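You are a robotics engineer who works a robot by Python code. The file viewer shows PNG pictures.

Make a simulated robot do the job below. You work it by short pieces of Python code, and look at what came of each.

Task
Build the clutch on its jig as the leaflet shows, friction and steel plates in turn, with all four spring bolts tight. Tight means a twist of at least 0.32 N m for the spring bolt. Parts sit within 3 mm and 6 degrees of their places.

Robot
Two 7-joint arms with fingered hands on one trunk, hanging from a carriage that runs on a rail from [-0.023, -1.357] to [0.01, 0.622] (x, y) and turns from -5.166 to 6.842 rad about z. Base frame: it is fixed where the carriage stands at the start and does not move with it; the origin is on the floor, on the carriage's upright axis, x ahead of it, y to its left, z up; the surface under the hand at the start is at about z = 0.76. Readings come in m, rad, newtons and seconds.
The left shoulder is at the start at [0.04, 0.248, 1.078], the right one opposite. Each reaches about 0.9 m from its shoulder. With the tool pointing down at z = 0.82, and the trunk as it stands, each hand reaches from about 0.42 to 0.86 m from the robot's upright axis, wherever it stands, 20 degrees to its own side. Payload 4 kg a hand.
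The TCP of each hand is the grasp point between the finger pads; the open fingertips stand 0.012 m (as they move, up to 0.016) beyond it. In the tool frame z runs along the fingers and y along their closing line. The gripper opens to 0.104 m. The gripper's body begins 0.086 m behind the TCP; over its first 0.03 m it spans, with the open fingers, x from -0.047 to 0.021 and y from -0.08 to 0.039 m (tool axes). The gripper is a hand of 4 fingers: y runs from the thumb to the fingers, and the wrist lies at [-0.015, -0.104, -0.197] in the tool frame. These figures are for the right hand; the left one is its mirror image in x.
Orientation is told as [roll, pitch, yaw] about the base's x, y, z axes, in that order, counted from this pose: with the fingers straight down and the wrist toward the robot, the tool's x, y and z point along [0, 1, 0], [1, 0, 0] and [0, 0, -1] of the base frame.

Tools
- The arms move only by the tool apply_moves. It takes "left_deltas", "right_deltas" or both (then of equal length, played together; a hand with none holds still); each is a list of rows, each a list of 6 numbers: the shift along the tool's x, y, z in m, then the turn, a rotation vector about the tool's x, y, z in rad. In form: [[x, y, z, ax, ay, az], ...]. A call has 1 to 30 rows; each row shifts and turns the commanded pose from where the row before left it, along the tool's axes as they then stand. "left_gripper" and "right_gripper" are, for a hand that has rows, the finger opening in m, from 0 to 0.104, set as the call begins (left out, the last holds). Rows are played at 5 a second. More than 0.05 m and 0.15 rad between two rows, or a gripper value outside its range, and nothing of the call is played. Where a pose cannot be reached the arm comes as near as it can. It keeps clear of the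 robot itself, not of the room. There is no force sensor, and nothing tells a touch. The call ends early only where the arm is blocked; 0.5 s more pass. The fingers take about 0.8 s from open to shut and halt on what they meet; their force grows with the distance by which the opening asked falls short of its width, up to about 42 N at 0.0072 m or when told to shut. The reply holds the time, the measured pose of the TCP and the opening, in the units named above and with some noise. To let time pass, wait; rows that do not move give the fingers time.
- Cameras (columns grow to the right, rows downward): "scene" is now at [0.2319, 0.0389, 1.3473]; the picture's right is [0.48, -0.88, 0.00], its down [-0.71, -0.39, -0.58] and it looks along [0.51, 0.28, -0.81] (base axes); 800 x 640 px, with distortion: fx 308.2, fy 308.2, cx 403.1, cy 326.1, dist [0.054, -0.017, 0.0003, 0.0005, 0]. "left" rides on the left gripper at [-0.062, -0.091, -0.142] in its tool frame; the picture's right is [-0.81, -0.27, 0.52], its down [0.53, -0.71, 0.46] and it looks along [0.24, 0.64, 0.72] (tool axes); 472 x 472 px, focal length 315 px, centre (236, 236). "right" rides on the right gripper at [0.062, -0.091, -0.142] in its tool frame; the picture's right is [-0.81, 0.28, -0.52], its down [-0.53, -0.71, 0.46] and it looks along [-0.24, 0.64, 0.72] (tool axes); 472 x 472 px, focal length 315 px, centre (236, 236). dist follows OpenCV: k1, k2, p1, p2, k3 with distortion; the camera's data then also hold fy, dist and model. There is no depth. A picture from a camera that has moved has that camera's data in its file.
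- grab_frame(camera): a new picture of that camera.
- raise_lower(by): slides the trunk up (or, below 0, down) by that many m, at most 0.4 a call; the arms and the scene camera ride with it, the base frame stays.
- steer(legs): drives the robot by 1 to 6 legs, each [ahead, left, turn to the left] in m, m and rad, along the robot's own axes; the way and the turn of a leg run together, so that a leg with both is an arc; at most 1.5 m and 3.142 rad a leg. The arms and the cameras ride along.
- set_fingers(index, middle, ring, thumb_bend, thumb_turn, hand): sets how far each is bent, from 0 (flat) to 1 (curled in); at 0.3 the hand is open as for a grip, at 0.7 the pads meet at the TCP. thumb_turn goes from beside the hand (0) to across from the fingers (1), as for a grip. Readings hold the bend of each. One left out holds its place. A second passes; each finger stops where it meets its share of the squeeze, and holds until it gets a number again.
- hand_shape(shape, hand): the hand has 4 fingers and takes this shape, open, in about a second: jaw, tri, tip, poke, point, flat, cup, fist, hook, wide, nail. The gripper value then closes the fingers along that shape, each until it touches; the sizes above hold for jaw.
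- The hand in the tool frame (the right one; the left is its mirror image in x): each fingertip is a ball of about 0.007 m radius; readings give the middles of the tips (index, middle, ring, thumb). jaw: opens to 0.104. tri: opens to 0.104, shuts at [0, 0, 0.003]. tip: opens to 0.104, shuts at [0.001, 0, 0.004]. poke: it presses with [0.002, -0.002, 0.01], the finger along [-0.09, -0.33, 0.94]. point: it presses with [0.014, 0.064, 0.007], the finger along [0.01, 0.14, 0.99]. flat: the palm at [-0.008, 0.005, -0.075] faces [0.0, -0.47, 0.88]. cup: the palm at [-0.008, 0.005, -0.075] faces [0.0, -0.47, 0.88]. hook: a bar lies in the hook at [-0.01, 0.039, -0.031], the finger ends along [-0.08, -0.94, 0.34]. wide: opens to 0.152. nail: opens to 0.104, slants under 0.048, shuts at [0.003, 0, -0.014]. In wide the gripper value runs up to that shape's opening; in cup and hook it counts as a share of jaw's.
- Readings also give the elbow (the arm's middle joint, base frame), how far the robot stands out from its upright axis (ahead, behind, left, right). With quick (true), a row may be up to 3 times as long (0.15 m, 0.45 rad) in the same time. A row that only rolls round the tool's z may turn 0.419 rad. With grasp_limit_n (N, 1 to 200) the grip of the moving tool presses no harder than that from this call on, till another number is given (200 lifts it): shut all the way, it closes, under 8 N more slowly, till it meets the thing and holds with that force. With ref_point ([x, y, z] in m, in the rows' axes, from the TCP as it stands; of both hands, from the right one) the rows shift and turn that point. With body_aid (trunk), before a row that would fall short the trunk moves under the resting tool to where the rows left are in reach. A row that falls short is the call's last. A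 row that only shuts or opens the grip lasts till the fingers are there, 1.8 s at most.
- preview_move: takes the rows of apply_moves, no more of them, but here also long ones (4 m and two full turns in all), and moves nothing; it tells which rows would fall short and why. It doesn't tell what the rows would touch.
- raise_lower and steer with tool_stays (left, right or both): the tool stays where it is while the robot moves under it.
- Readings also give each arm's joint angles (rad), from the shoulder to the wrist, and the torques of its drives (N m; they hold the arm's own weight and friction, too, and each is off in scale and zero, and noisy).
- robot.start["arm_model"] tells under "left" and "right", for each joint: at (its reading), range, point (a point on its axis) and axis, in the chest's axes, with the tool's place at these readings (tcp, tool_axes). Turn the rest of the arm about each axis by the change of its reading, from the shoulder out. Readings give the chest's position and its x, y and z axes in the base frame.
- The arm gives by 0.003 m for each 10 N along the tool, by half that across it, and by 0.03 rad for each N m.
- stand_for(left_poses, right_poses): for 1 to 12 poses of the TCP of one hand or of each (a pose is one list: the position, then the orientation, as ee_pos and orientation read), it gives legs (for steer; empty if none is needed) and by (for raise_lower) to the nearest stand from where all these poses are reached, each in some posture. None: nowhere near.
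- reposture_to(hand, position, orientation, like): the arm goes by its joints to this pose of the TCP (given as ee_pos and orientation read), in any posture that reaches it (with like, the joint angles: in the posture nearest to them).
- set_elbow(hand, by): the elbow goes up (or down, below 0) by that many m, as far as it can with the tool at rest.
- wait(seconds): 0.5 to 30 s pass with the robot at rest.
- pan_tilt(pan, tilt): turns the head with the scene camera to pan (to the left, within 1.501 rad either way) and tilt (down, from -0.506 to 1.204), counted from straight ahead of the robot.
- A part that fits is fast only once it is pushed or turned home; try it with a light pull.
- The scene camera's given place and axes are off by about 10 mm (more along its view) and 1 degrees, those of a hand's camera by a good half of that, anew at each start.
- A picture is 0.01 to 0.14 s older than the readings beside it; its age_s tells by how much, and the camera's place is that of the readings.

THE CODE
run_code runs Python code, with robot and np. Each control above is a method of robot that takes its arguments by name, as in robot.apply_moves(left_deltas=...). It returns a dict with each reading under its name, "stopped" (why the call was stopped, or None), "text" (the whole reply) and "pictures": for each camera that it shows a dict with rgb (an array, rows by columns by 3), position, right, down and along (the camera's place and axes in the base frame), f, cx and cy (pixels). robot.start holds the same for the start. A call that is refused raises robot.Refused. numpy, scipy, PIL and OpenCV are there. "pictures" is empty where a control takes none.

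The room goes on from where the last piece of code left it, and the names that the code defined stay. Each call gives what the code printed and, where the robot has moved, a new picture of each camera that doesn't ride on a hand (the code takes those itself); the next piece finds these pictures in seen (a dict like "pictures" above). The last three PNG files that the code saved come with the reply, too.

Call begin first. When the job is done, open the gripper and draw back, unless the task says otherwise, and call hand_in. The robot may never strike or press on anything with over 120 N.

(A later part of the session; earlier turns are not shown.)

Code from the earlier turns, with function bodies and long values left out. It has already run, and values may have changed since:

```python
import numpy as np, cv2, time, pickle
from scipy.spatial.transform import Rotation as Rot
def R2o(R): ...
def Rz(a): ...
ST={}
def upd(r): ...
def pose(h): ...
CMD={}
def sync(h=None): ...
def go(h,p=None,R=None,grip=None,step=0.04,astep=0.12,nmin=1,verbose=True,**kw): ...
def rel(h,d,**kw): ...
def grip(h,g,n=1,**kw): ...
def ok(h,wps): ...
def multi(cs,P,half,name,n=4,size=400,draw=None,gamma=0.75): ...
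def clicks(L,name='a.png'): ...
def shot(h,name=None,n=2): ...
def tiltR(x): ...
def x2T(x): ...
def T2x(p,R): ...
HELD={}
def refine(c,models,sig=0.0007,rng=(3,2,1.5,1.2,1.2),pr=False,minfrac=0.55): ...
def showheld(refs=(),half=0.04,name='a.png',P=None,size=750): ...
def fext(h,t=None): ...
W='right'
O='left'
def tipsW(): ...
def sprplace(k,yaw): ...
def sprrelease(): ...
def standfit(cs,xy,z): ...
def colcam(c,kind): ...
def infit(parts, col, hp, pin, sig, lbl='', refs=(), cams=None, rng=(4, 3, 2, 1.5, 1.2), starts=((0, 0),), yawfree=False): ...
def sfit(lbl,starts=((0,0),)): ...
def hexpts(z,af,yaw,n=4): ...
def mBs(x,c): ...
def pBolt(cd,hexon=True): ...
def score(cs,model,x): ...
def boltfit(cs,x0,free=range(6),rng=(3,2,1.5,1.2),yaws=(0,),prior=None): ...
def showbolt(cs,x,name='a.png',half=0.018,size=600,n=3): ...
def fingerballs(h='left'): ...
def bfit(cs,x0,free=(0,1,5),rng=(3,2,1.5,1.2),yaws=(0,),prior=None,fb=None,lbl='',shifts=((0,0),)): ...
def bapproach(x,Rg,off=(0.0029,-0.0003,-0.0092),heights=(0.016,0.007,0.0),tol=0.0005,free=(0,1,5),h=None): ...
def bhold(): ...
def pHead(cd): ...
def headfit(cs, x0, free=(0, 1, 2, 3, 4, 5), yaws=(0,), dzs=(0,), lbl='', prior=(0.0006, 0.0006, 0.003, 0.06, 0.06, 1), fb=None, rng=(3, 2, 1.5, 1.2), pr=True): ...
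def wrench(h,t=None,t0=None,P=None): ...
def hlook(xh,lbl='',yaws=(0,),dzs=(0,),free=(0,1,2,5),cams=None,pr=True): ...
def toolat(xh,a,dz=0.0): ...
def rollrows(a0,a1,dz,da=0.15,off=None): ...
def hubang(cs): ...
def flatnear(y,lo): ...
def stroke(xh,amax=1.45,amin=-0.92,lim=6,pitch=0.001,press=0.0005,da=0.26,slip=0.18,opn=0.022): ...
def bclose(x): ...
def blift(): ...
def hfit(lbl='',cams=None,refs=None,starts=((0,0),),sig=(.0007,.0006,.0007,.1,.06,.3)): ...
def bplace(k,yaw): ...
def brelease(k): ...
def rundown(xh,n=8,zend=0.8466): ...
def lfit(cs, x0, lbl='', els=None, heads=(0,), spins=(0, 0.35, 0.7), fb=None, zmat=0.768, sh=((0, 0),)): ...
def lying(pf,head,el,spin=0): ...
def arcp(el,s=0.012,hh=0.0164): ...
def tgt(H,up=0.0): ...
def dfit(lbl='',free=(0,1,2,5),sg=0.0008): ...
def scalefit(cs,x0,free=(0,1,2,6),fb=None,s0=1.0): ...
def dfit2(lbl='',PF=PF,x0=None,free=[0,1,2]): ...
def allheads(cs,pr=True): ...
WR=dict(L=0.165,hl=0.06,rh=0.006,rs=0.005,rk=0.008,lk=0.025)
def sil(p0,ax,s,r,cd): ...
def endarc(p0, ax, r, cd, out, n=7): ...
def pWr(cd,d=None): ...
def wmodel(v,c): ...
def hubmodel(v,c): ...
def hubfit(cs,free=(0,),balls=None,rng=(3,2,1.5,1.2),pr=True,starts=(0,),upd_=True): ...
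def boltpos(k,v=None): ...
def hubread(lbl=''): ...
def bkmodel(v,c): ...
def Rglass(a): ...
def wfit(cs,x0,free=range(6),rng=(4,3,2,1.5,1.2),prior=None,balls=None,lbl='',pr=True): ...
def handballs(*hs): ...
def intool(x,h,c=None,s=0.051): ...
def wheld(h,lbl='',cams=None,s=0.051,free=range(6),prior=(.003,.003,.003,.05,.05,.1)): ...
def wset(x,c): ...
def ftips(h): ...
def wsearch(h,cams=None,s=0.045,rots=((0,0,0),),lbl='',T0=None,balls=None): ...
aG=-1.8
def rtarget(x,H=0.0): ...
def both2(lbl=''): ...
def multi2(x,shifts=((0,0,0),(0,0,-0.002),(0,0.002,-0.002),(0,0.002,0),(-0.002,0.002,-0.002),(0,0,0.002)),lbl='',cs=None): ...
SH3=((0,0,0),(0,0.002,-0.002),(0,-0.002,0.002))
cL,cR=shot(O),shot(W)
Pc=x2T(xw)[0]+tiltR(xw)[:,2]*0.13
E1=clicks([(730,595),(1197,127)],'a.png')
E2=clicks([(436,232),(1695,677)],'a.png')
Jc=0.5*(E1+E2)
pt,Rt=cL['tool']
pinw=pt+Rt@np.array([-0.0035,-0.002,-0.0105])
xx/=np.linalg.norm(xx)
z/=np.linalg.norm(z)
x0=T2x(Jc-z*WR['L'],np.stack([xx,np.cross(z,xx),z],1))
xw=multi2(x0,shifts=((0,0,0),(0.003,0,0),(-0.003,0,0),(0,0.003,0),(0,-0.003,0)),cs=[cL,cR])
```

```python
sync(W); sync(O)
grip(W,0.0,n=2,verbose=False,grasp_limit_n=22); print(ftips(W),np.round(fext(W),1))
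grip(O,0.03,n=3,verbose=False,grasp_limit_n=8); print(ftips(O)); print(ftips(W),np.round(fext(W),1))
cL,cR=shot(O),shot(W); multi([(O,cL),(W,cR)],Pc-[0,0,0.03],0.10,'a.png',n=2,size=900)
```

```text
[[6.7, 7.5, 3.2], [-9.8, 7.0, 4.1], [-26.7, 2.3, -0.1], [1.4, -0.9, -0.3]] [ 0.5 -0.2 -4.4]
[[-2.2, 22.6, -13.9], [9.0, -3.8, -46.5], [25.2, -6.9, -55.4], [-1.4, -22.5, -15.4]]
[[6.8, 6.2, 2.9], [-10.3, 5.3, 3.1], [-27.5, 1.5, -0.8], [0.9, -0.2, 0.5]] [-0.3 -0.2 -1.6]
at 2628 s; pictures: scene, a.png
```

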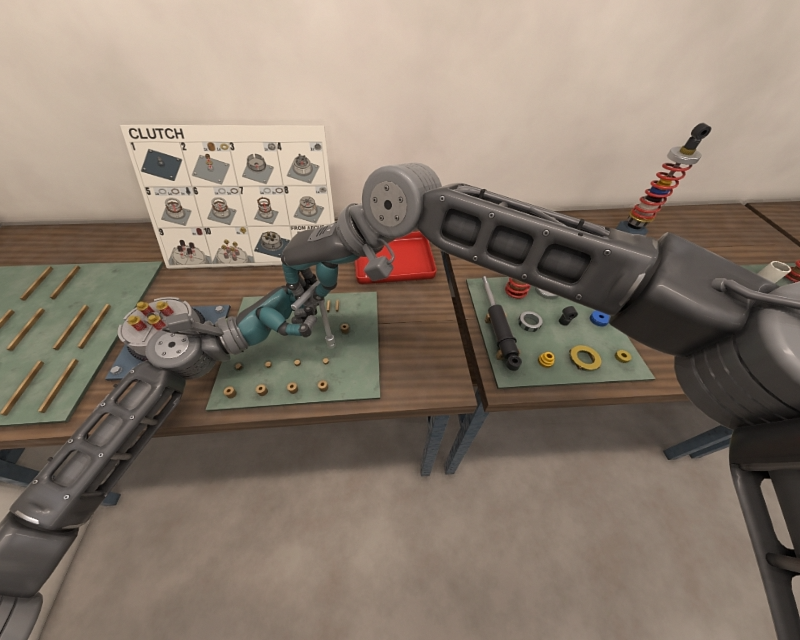

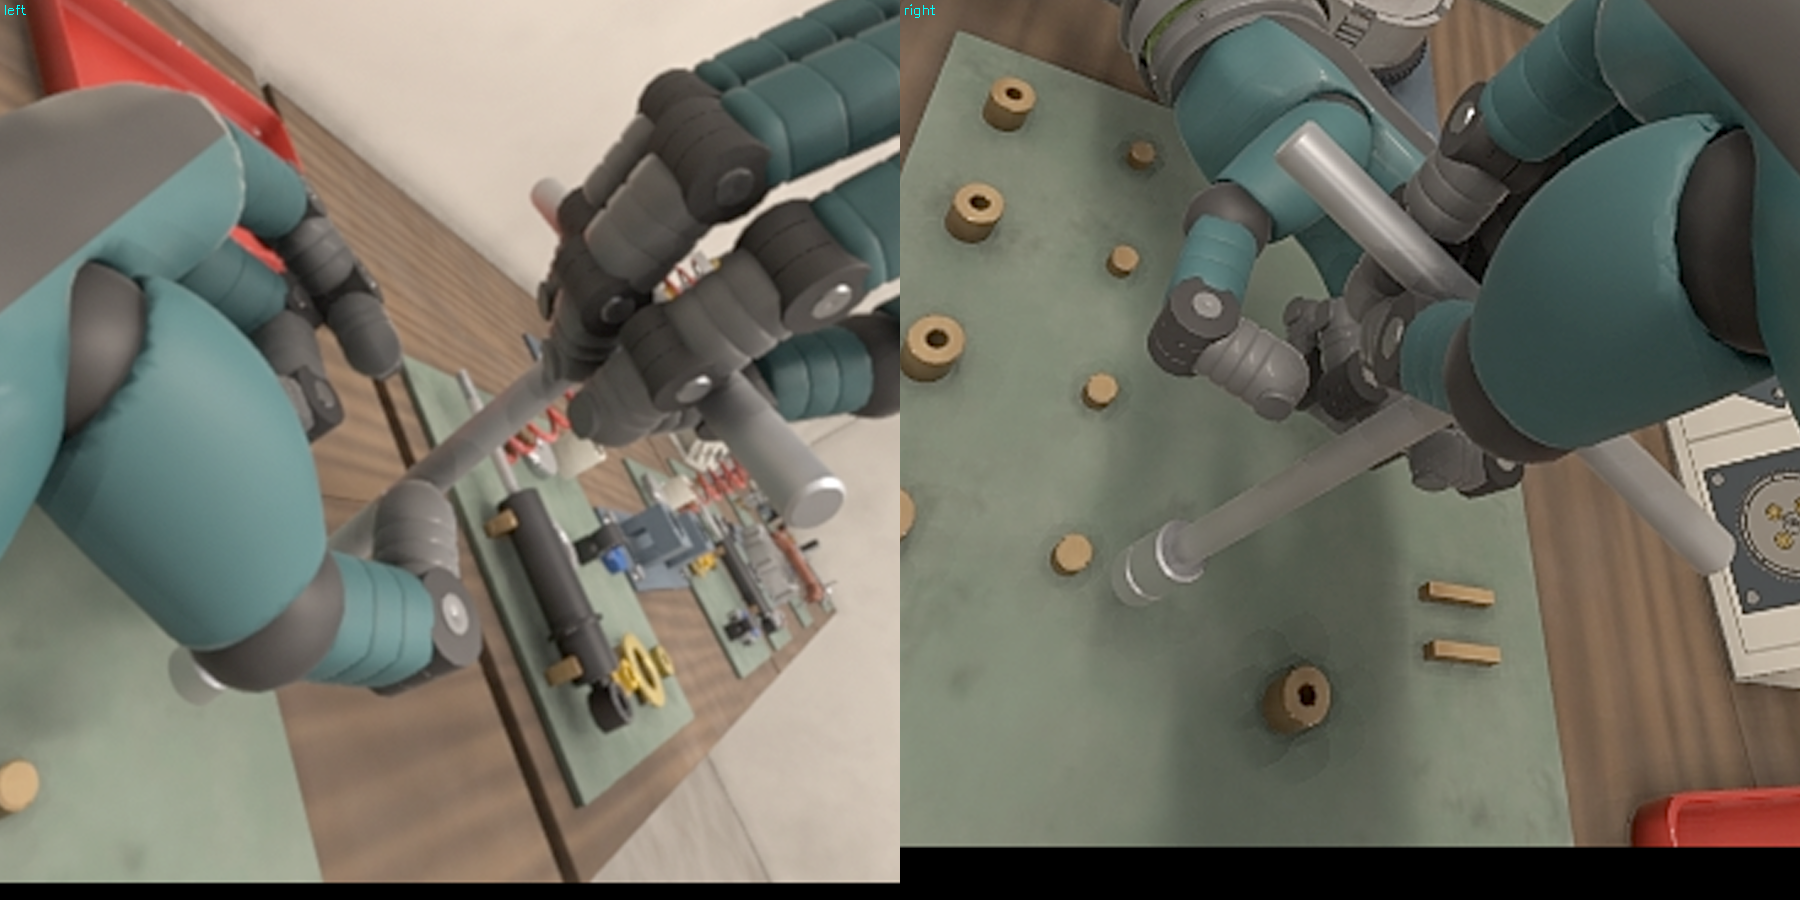

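```python
sync(O); Rl=CMD[O][1]; print(ok(O,[(CMD[O][0]-Rl[:,2]*0.06+[0,0,0.01],Rl)]))
rel(O,-Rl[:,2]*0.06+[0,0,0.01],step=0.012,verbose=False)
cL,cR=shot(O),shot(W); multi([(O,cL),(W,cR)],Pc-[0,0,0.04],0.11,'a.png',n=2,size=900); print(ftips(W))
```

```text
True
[[6.6, 5.9, 3.0], [-10.3, 5.3, 3.1], [-27.5, 1.5, -0.8], [-0.2, -0.1, 1.0]]
at 2629 s; pictures: scene, a.png
```

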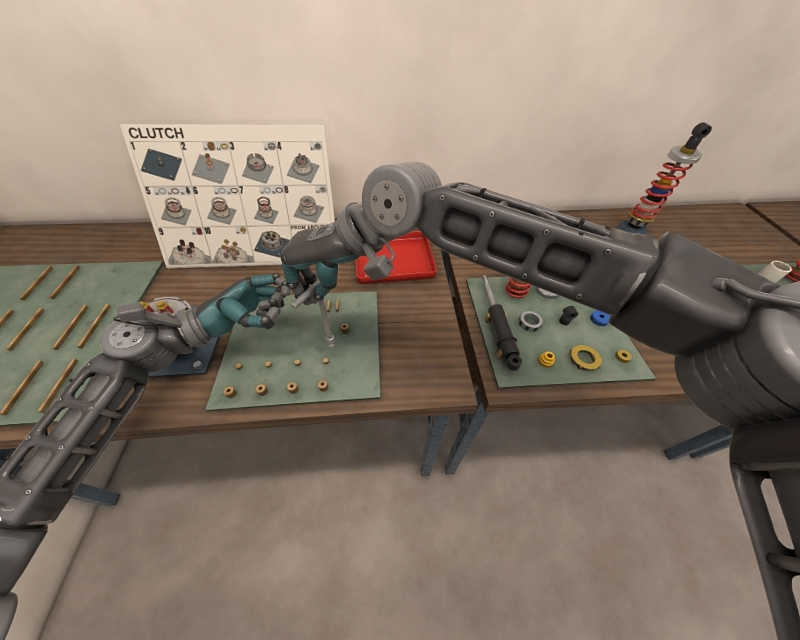

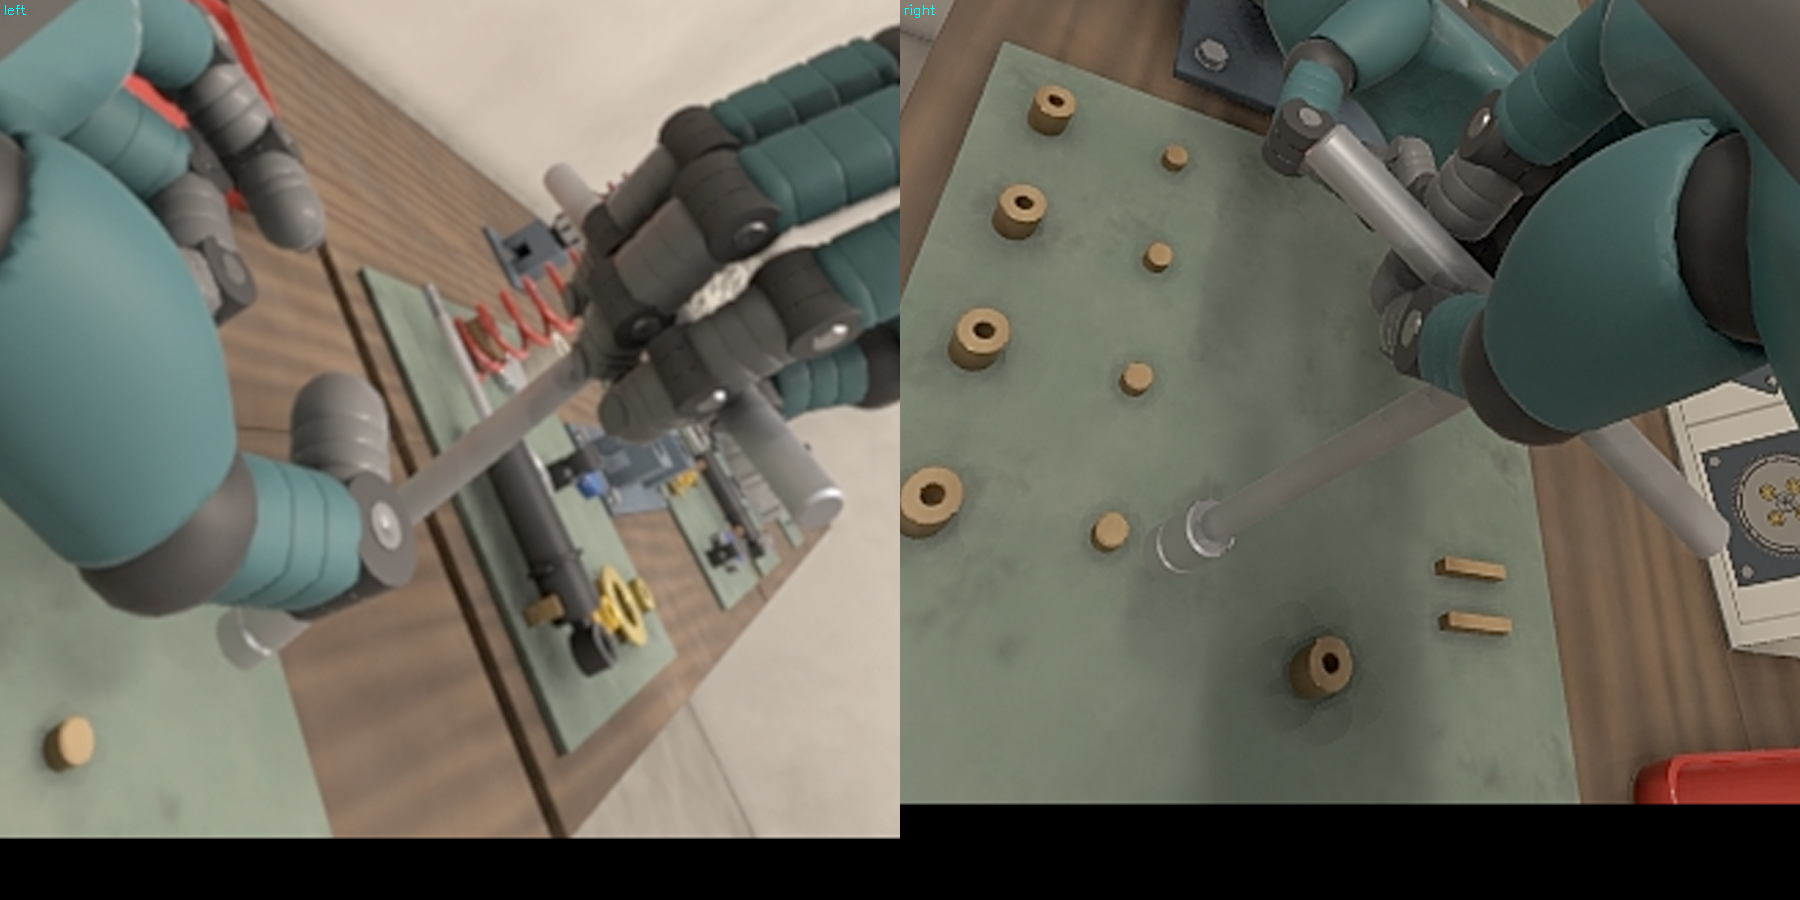

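```python
code='''
def wclick(E1,E2,Sk,name='a.png'):
    E1=clicks(E1,name); E2=clicks(E2,name); Sk=clicks(Sk,name); Jc=0.5*(E1+E2); z=Jc-Sk; print(np.linalg.norm(E1-E2),np.linalg.norm(z)); z/=np.linalg.norm(z); xx=E1-E2; xx-=z*(xx@z); xx/=np.linalg.norm(xx)
    return T2x(Jc-z*WR['L'],np.stack([xx,np.cross(z,xx),z],1))
def rfit(lbl='',cams=None,refs=(),rots=((0,0,0),),x0=None,extra=None,rng=(4,3,2,1.5,1.2),pr=True):
    # wrench held by the right hand
    cs=[refine(shot(k),refs) if refs else shot(k) for k in (cams or (W,O))]; pt,Rt=cs[0]['tool']; hb=handballs(O,W); best=None
    if extra is not None: hb=(np.vstack([hb[0],extra[0]]),np.r_[hb[1],extra[1]])
    if x0 is not None: wset(x0,cs[0])
    p0,R0_=HELD['T']; J=p0+R0_[:,2]*WR['L']
    for rv in rots:
        R=Rot.from_rotvec(rv).as_matrix()@R0_; x=wfit(cs,T2x(pt+Rt@(J-R[:,2]*WR['L']),Rt@R),balls=hb,pr=False,rng=rng)
        if best is None or HELD['sc']>best[0]: best=(HELD['sc'],x,HELD['cs'])
    HELD['sc'],x,HELD['cs']=best; HELD['x']=x; wset(x,cs[0]); p,R=HELD['T']
    if pr: print(lbl,'x',np.round(x,4),'sc %.2f'%best[0],'| J',np.round((p+R[:,2]*WR['L'])*1000,1),'S',np.round(p*1000,1),'hyaw %.3f'%np.arctan2(R[1,0],R[0,0]),'F',np.round(fext(W),1))
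    return x
'''
open('/workdir/runs/start0/lib31.py','a').write(code); exec(code)
x0=wclick([(820,506),(1322,140)],[(560,180),(1712,540)],[(235,640),(1165,552)])
xw=rfit('held',x0=x0,rots=((0,0,0),(0.02,0,0),(-0.02,0,0),(0,0.02,0),(0,-0.02,0))); showheld(half=0.11,size=900,P=Pc-[0,0,0.04])
sync(W); rel(W,[0,0,0.015],step=0.008,verbose=False); xw=rfit('up'); upd(robot.wait(seconds=2)); xw=rfit('wait'); print(ftips(W))
```

```text
[0.5612 0.1089 0.9615] res 1.1
[0.6635 0.0511 0.9447] res 0.5
[0.5897 0.0791 0.8146] res 1.2
0.11870144528711024 0.14030841595644467
held x [ 0.5894  0.0794  0.8153 -0.0084  0.1649  2.6452] sc 0.51 | J [-18.5   0.7 -12. ] S [ -1.1 -32.9 122.5] hyaw 0.214 F [-0.1 -0.2 -1.6]
up x [0.591  0.0803 0.8315 0.0135 0.1643 2.6412] sc 0.35 | J [-19.2   0.9 -12.7] S [ -0.6 -29.8 122.3] hyaw 0.219 F [-1.  -0.8 -0.7]
wait x [0.5905 0.0819 0.8306 0.0224 0.1744 2.6526] sc 0.35 | J [-19.2   1.5 -11.7] S [  0.9 -28.5 123.2] hyaw 0.210 F [-0.3 -0.1 -1.5]
[[5.0, 5.8, 3.5], [-11.3, 4.5, 3.1], [-27.5, 1.8, 0.0], [-1.6, 0.8, 0.2]]
at 2633 s; pictures: scene, a.png
```

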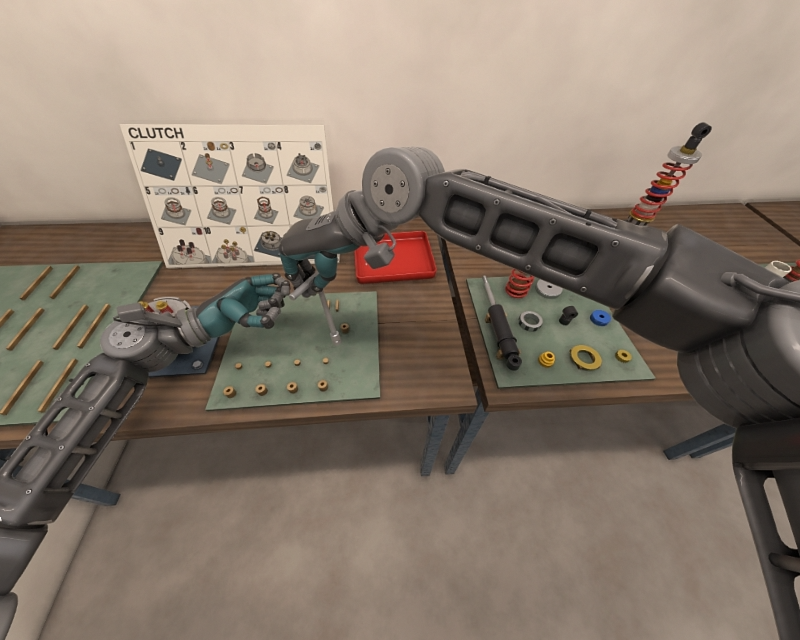

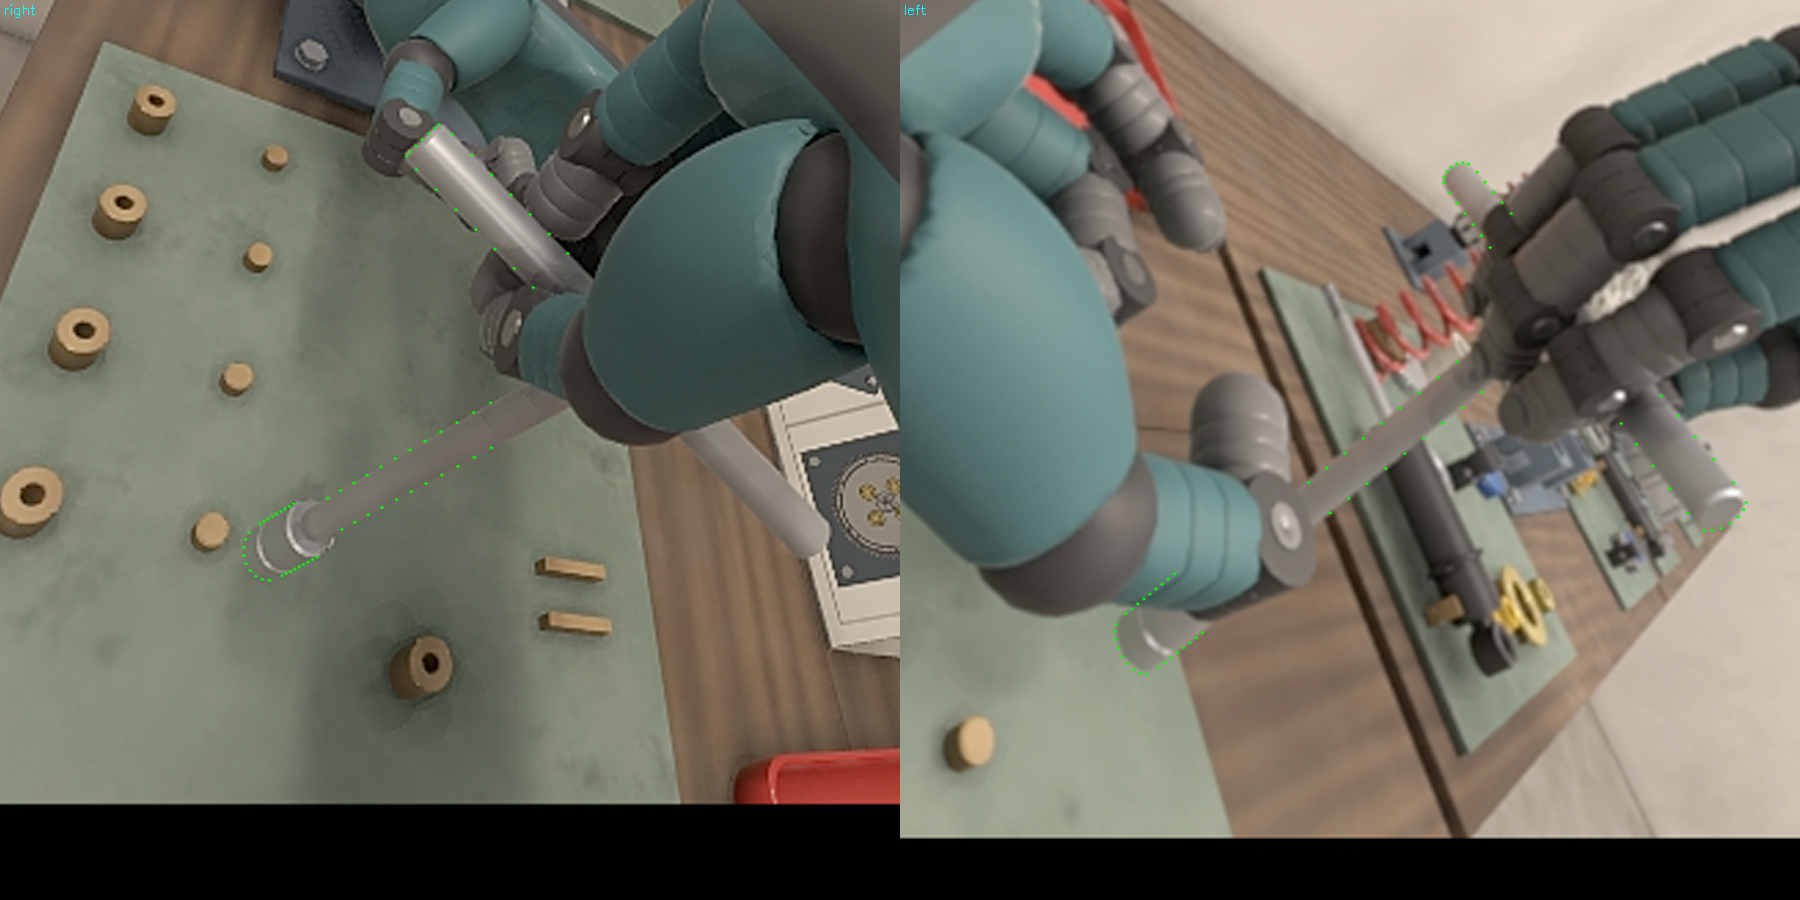

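```python
grip(W,0.0,n=3,verbose=False,grasp_limit_n=7); upd(robot.wait(seconds=1.5)); print(ftips(W),np.round(fext(W),1))
cL,cR=shot(O),shot(W); multi([(O,cL),(W,cR)],Pc-[0,0,0.03],0.12,'a.png',n=2,size=900)
```

```text
[[6.4, 6.0, 2.8], [-10.9, 5.7, 2.4], [-28.2, 2.4, 0.7], [0.3, -1.3, 1.3]] [-0.1  0.1 -1.7]
at 2635 s; pictures: scene, a.png
```

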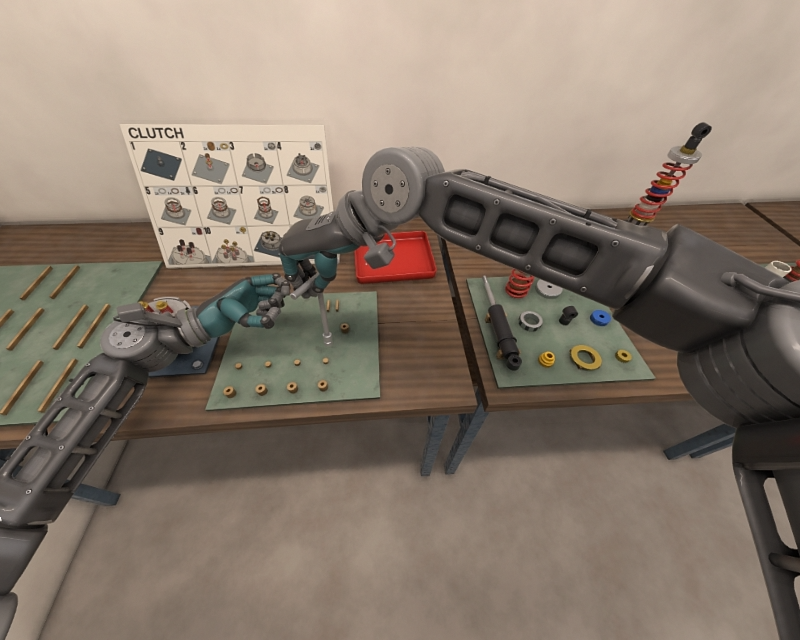

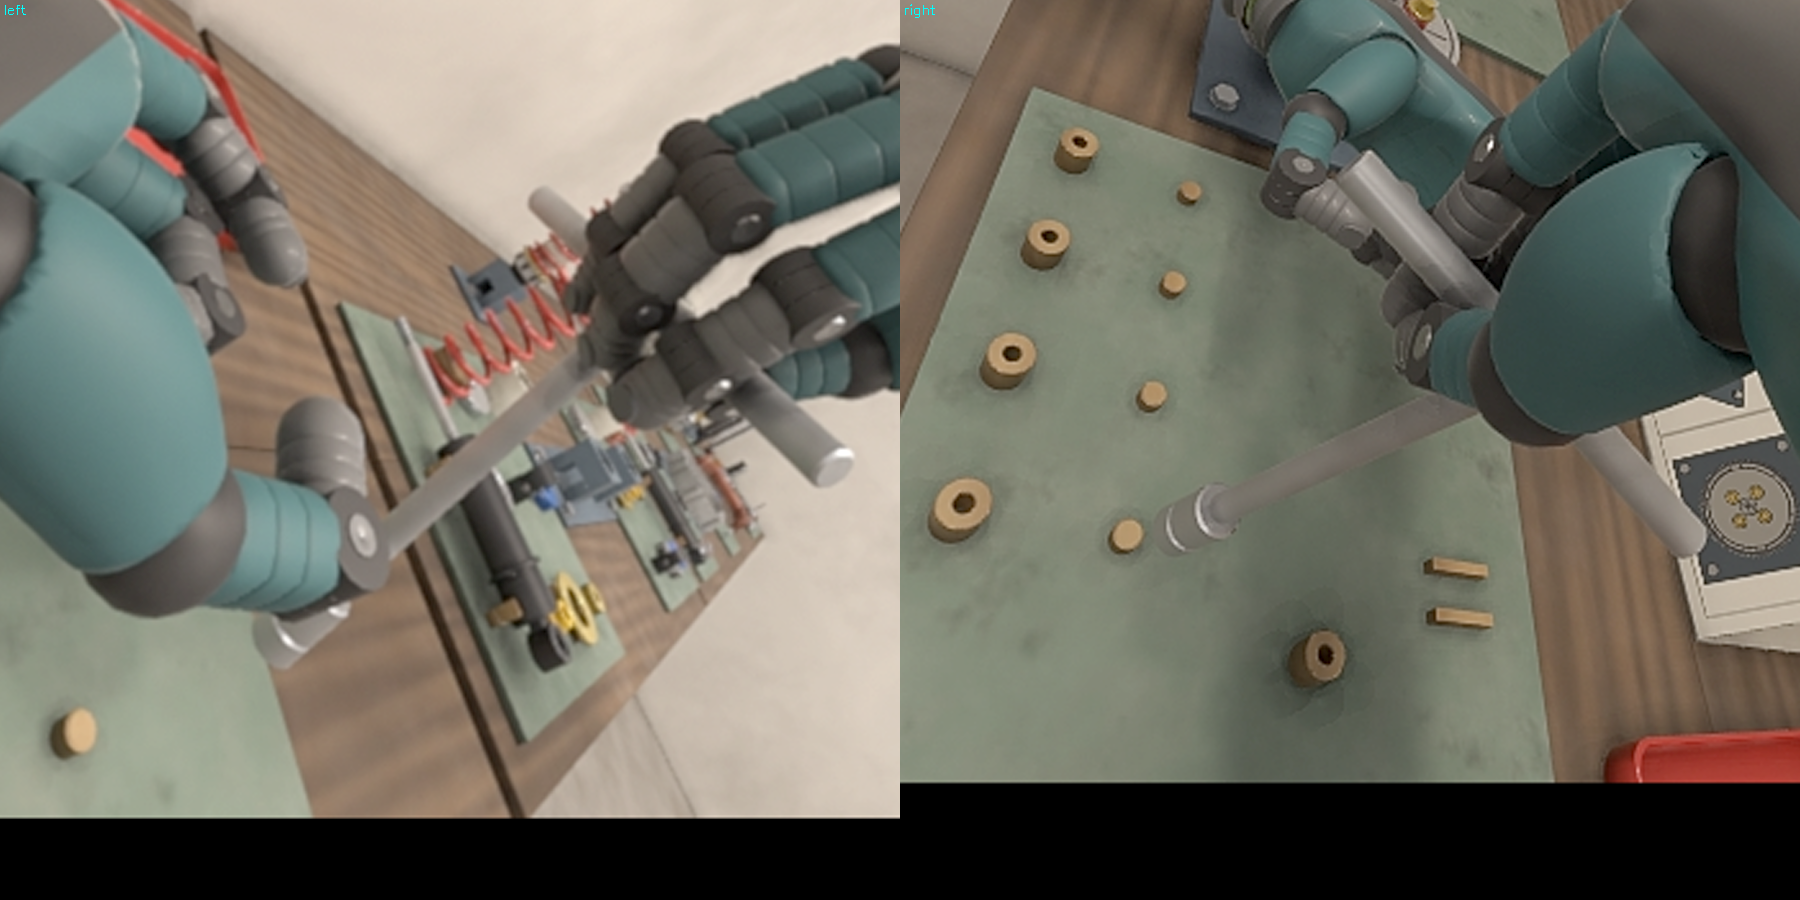

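```python
x0=wclick([(832,466),(1356,166)],[(543,203),(1686,538)],[(275,645),(1172,535)])
RO=((0,0,0),(0.02,0,0),(-0.02,0,0),(0,0.02,0),(0,-0.02,0))
xw=rfit('held',x0=x0,rots=RO); showheld(half=0.11,size=900,P=Pc-[0,0,0.03])
upd(robot.wait(seconds=2)); xw=rfit('wait',rots=RO)
upd(robot.hand_shape(shape='tri',hand=O)); sync(O); grip(O,0.035,n=2,verbose=False,grasp_limit_n=8); xw=rfit('tri',rots=RO); print(ftips(O))
```

```text
[0.5641 0.104  0.9796] res 0.6
[0.6654 0.05   0.9545] res 0.8
[0.5833 0.0793 0.8306] res 0.4
0.11746331772921162 0.14000221256485013
held x [0.5839 0.0809 0.8307 0.0273 0.2229 2.668 ] sc 0.59 | J [-19.8  -0.3 -10.8] S [  6.9 -31.4 122.7] hyaw 0.206 F [-0.1  0.1 -1.7]
wait x [0.5839 0.0811 0.8307 0.0287 0.223  2.6672] sc 0.56 | J [-19.8  -0.3 -10.8] S [  7.  -31.2 122.8] hyaw 0.207 F [-0.1 -0.2 -1.4]
tri x [0.5839 0.0811 0.8307 0.0294 0.2232 2.6682] sc 0.59 | J [-19.8  -0.4 -10.8] S [  7.  -31.2 122.8] hyaw 0.206 F [-0.1 -0.2 -1.7]
[[-8.1, 24.6, 4.3], [9.1, 25.1, 3.9], [25.2, -6.9, -55.4], [-0.8, -26.0, 3.5]]
at 2640 s; pictures: scene, a.png
```

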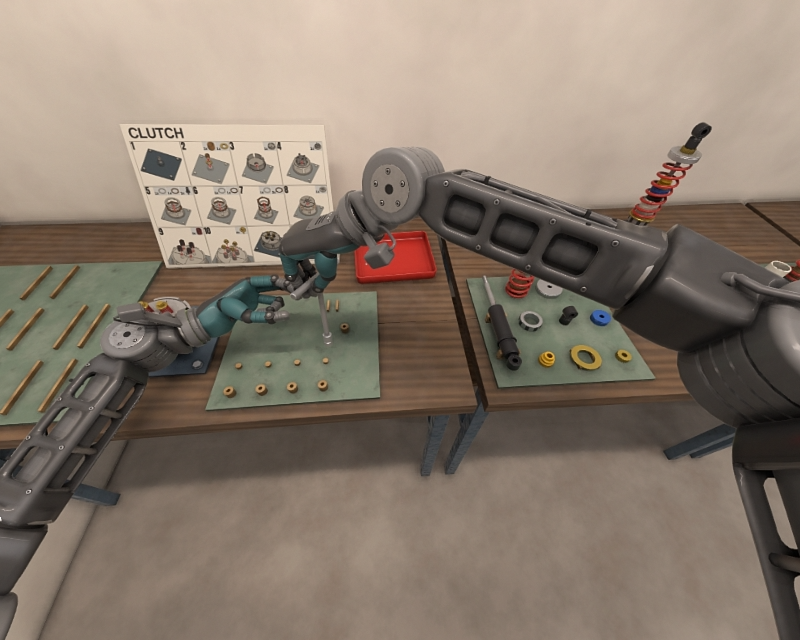

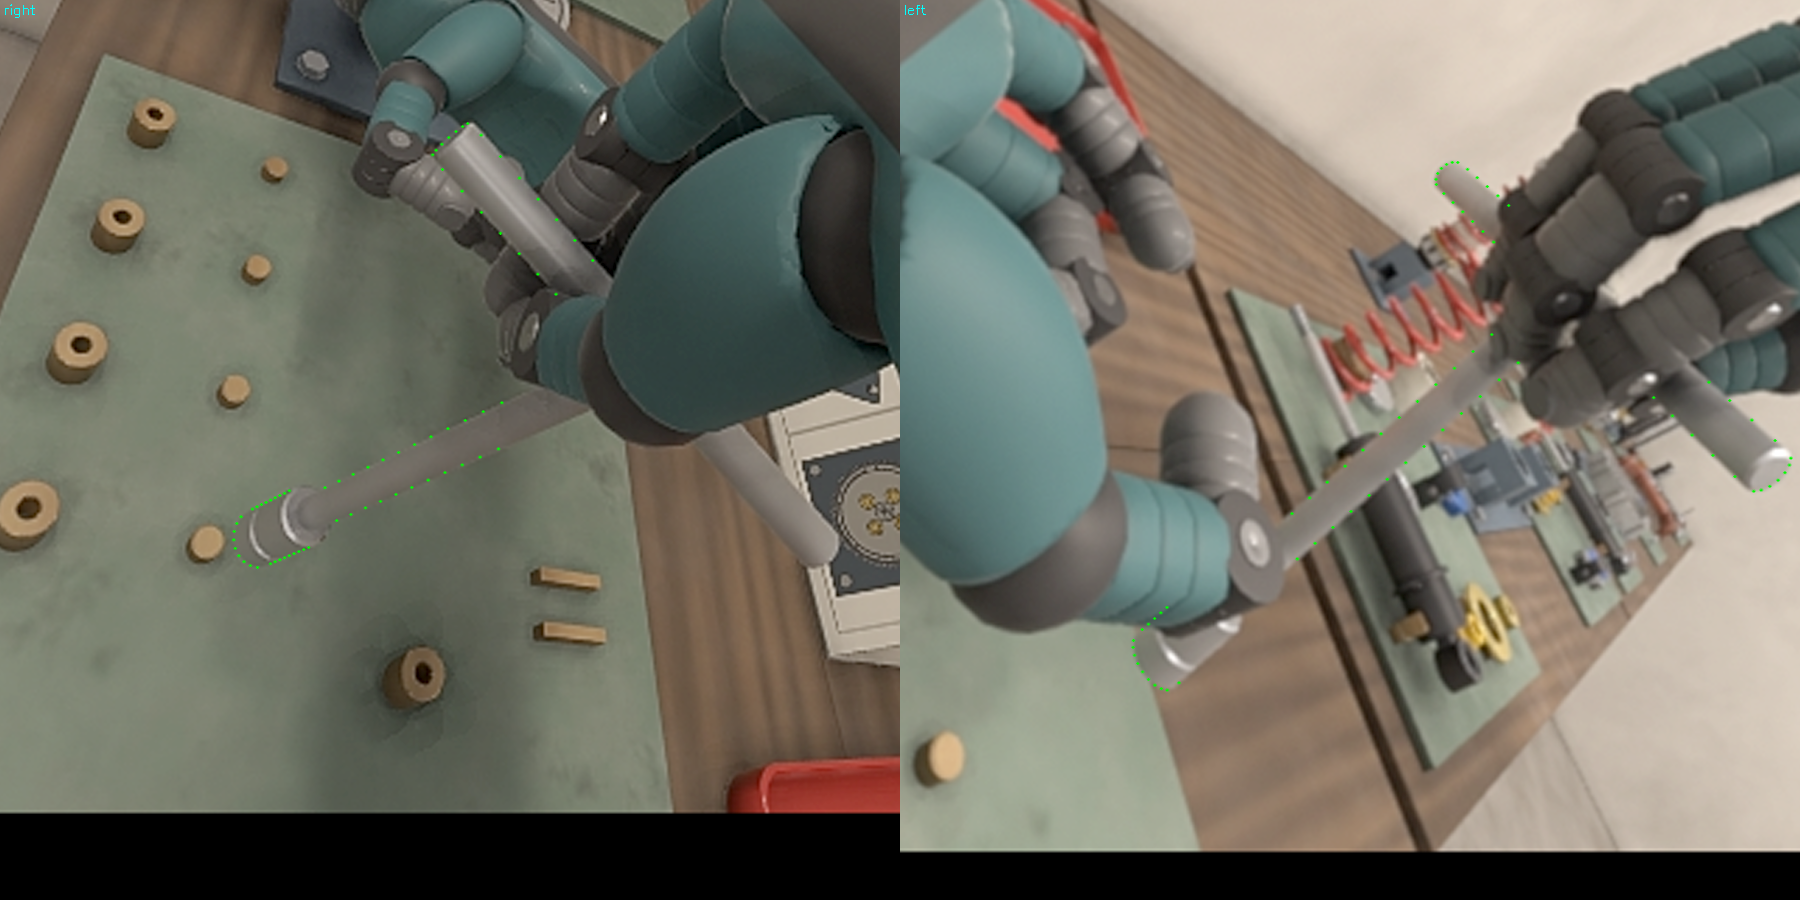

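```python
code='''
def wmove(S,R,h=None,step=0.008,astep=0.05,gain=1.0):
    # move the hand so that the held wrench gets its socket to S with axes R
    h=h or W; c=[c for c in HELD['cs'] if c['cam']==h][0]; pt,Rt=c['tool']; p,Ro=x2T(HELD['x']); dR=R@Ro.T
    CMD[h]=(pt.copy(),Rt.copy()); pn=p+(np.array(S)-p)*gain
    return go(h,pn+dR@(pt-p),dR@Rt,step=step,astep=astep,verbose=False)
'''
open('/workdir/runs/start0/lib31.py','a').write(code); exec(code)
wmove([0.61,0.07,0.815],Rz(2.85)); xw=rfit('vert',rots=RO); print(np.round(R2o(pose(W)[1]),2))
def ltarget(x,H=0.0,s=0.055,zl=0.0018,a=aG):
    p,R=x2T(x); xx=-R[:,2]; z=np.array([np.cos(a),np.sin(a),0]); z-=xx*(z@xx); z/=np.linalg.norm(z); Rt=np.stack([xx,np.cross(z,xx),z],1)
    return p+R[:,2]*(WR['L']-s)-Rt@np.array([0,0,zl+H]),Rt
print(ok(O,[ltarget(xw,0.04),ltarget(xw)]))
for H,n in ((0.035,1),(0.012,1),(0.0,4)):
    for i in range(n):
        pt,Rt=HELD['cs'][1]['tool']; tp_,tR=ltarget(xw,H); e=tp_-pt; et=Rt.T@e
        if i>0 and abs(et[1])<0.001 and abs(et[2])<0.0006: break
        CMD[O]=(pt.copy(),Rt.copy()); go(O,pt+e*(1 if i==0 else 0.75),tR,step=0.008,astep=0.05,verbose=False); xw=rfit('H%.0f'%(H*1000),rots=RO); intool(xw,O,c=HELD['cs'][1],s=0.055)
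        assert HELD['sc']>0.4
showheld(half=0.09,size=900,P=x2T(xw)[0]+tiltR(xw)[:,2]*0.085)
```

```text
vert x [ 0.6028  0.0684  0.8151 -0.0121  0.0466  2.8447] sc 0.57 | J [-19.4  -1.4 -11.4] S [ 13.7 -35.1 120.1] hyaw 0.226 F [ 0.3 -0.1 -1.7]
[-0.2  -0.23  1.49]
True
H35 x [ 0.6022  0.069   0.8163 -0.0028  0.0476  2.8598] sc 0.57 | J [-19.5  -2.  -12.6] S [ 13.8 -34.5 119.2] hyaw 0.212 F [-0.3 -0.2 -1.6]
  in left tool: pt [-0.2  0.8 36.4] shaft [-1.     0.     0.011] handle [-0.001 -0.999 -0.051]
H12 x [ 0.6023  0.0681  0.8153 -0.0145  0.0495  2.8476] sc 0.67 | J [-19.5  -1.3 -11.3] S [ 13.8 -35.4 120. ] hyaw 0.224 F [-0.3 -0.5 -1.3]
  in left tool: pt [-0.1 -1.  14.3] shaft [-1.    -0.    -0.011] handle [ 0.001 -0.998 -0.065]
H0 x [ 0.6021  0.0687  0.8158 -0.0057  0.0473  2.8512] sc 0.70 | J [-19.1  -1.9 -12.1] S [ 14.1 -34.8 119.5] hyaw 0.220 F [-0.3 -0.6 -1.1]
  in left tool: pt [ 0.7 -0.2  2. ] shaft [-1.     0.     0.008] handle [-0.001 -0.998 -0.06 ]
at 2645 s; pictures: scene, a.png
```

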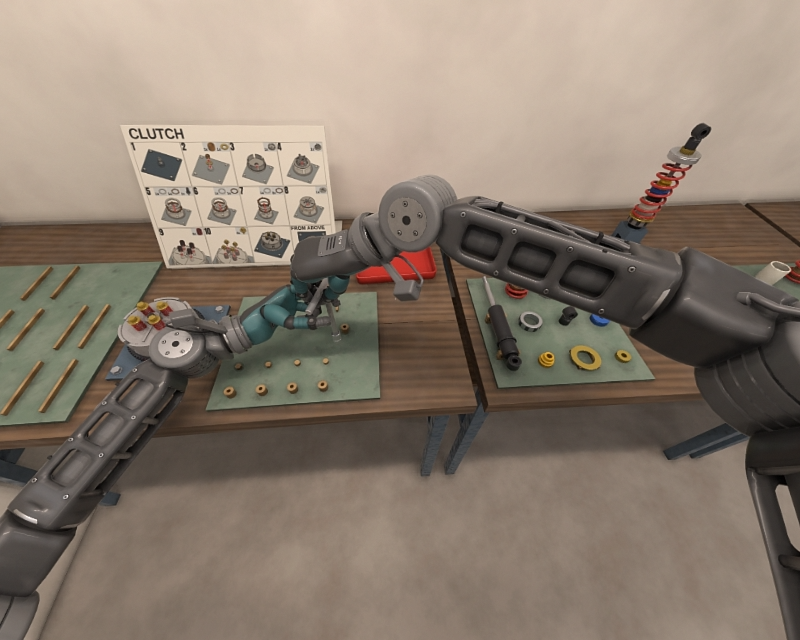

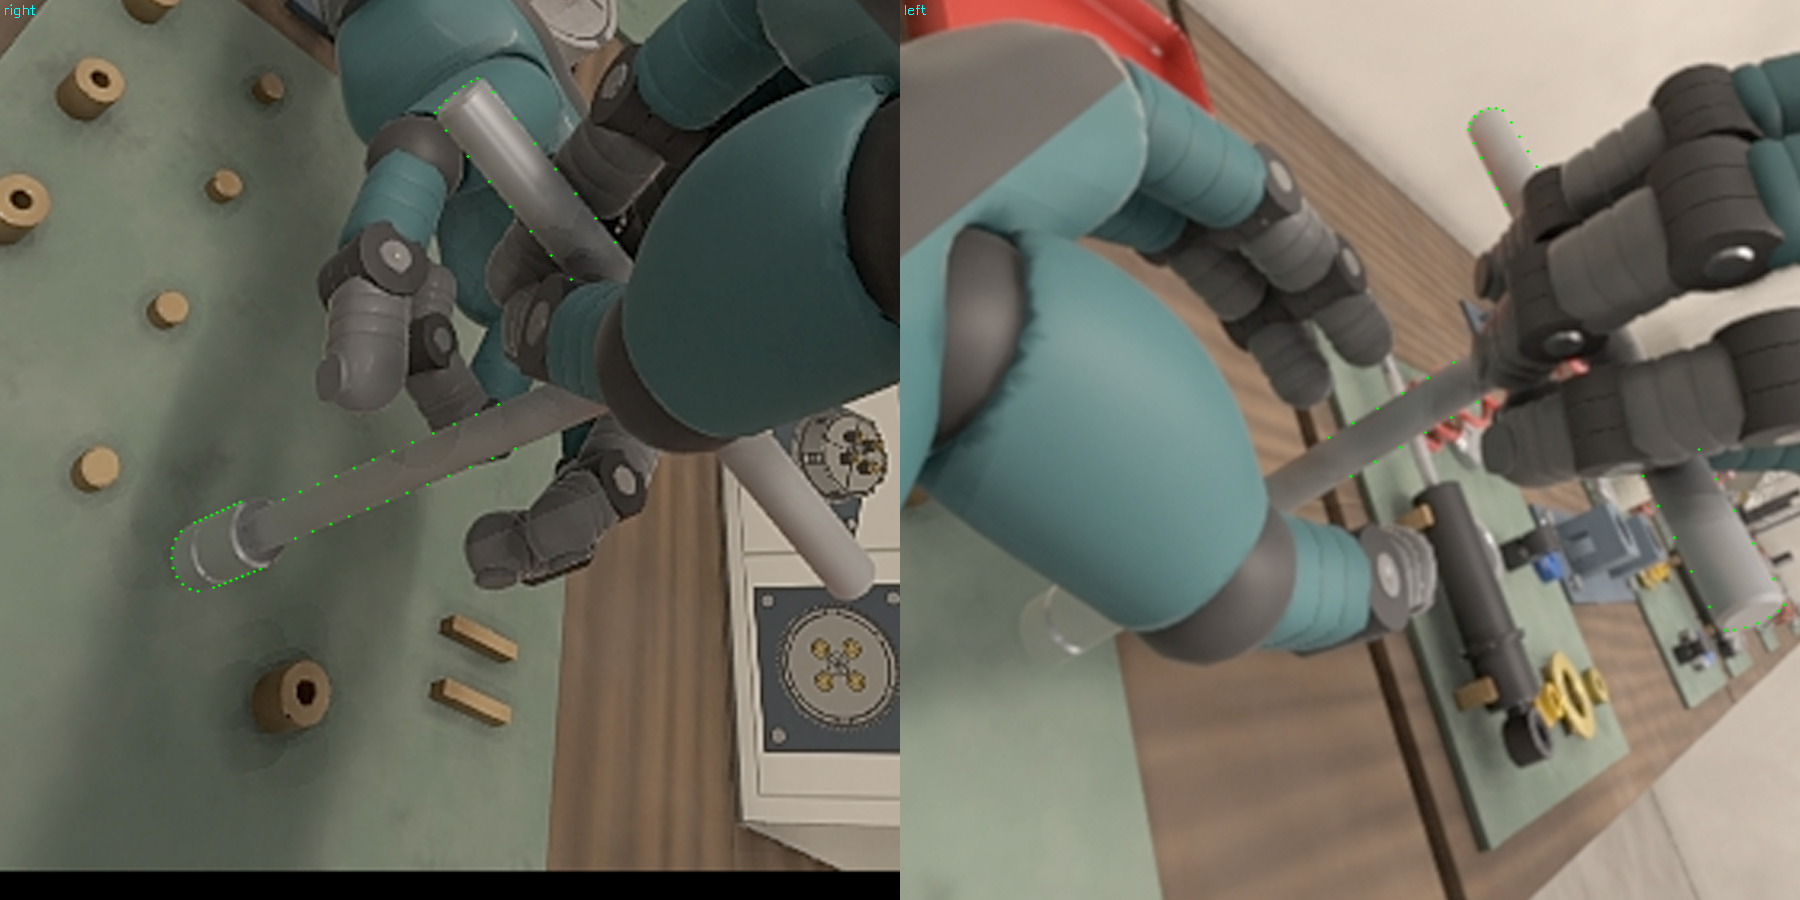

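```python
for g,l in ((0.016,6),(0.0,9)):
    grip(O,g,n=3,verbose=False,grasp_limit_n=l)
xw=rfit('left shut',rots=RO); intool(xw,O,c=HELD['cs'][1],s=0.055); print(ftips(O),np.round(fext(O),1))
upd(robot.wait(seconds=1.0)); xw=rfit('wait',rots=RO); intool(xw,O,c=HELD['cs'][1],s=0.055); print(ftips(O),np.round(fext(O),1))
showheld(half=0.09,size=900,P=x2T(xw)[0]+tiltR(xw)[:,2]*0.085)
```

```text
left shut x [0.6013 0.0706 0.8156 0.0109 0.0544 2.8325] sc 0.71 | J [-19.3  -2.4 -12. ] S [ 15.2 -33.1 119.9] hyaw 0.241 F [ 0.1 -0.4 -1.3]
  in left tool: pt [ 0.7 -0.3  1.7] shaft [-1.     0.011  0.022] handle [-0.013 -0.997 -0.078]
[[-9.0, 9.5, 4.0], [8.2, 7.8, 3.8], [25.0, -6.7, -62.9], [0.5, -9.7, 2.9]] [-0.1 -0.3  0.2]
wait x [0.6012 0.0704 0.8157 0.0081 0.0557 2.8393] sc 0.70 | J [-19.4  -2.2 -11.9] S [ 15.2 -33.3 119.8] hyaw 0.235 F [ 0.2  0.1 -1.5]
  in left tool: pt [ 0.7 -0.2  1.4] shaft [-1.     0.012  0.019] handle [-0.013 -0.997 -0.071]
[[-9.0, 9.5, 4.0], [8.2, 7.8, 3.8], [25.0, -5.4, -65.0], [0.5, -9.7, 2.9]] [-0.2 -0.3 -0.1]
at 2649 s; pictures: scene, a.png
```

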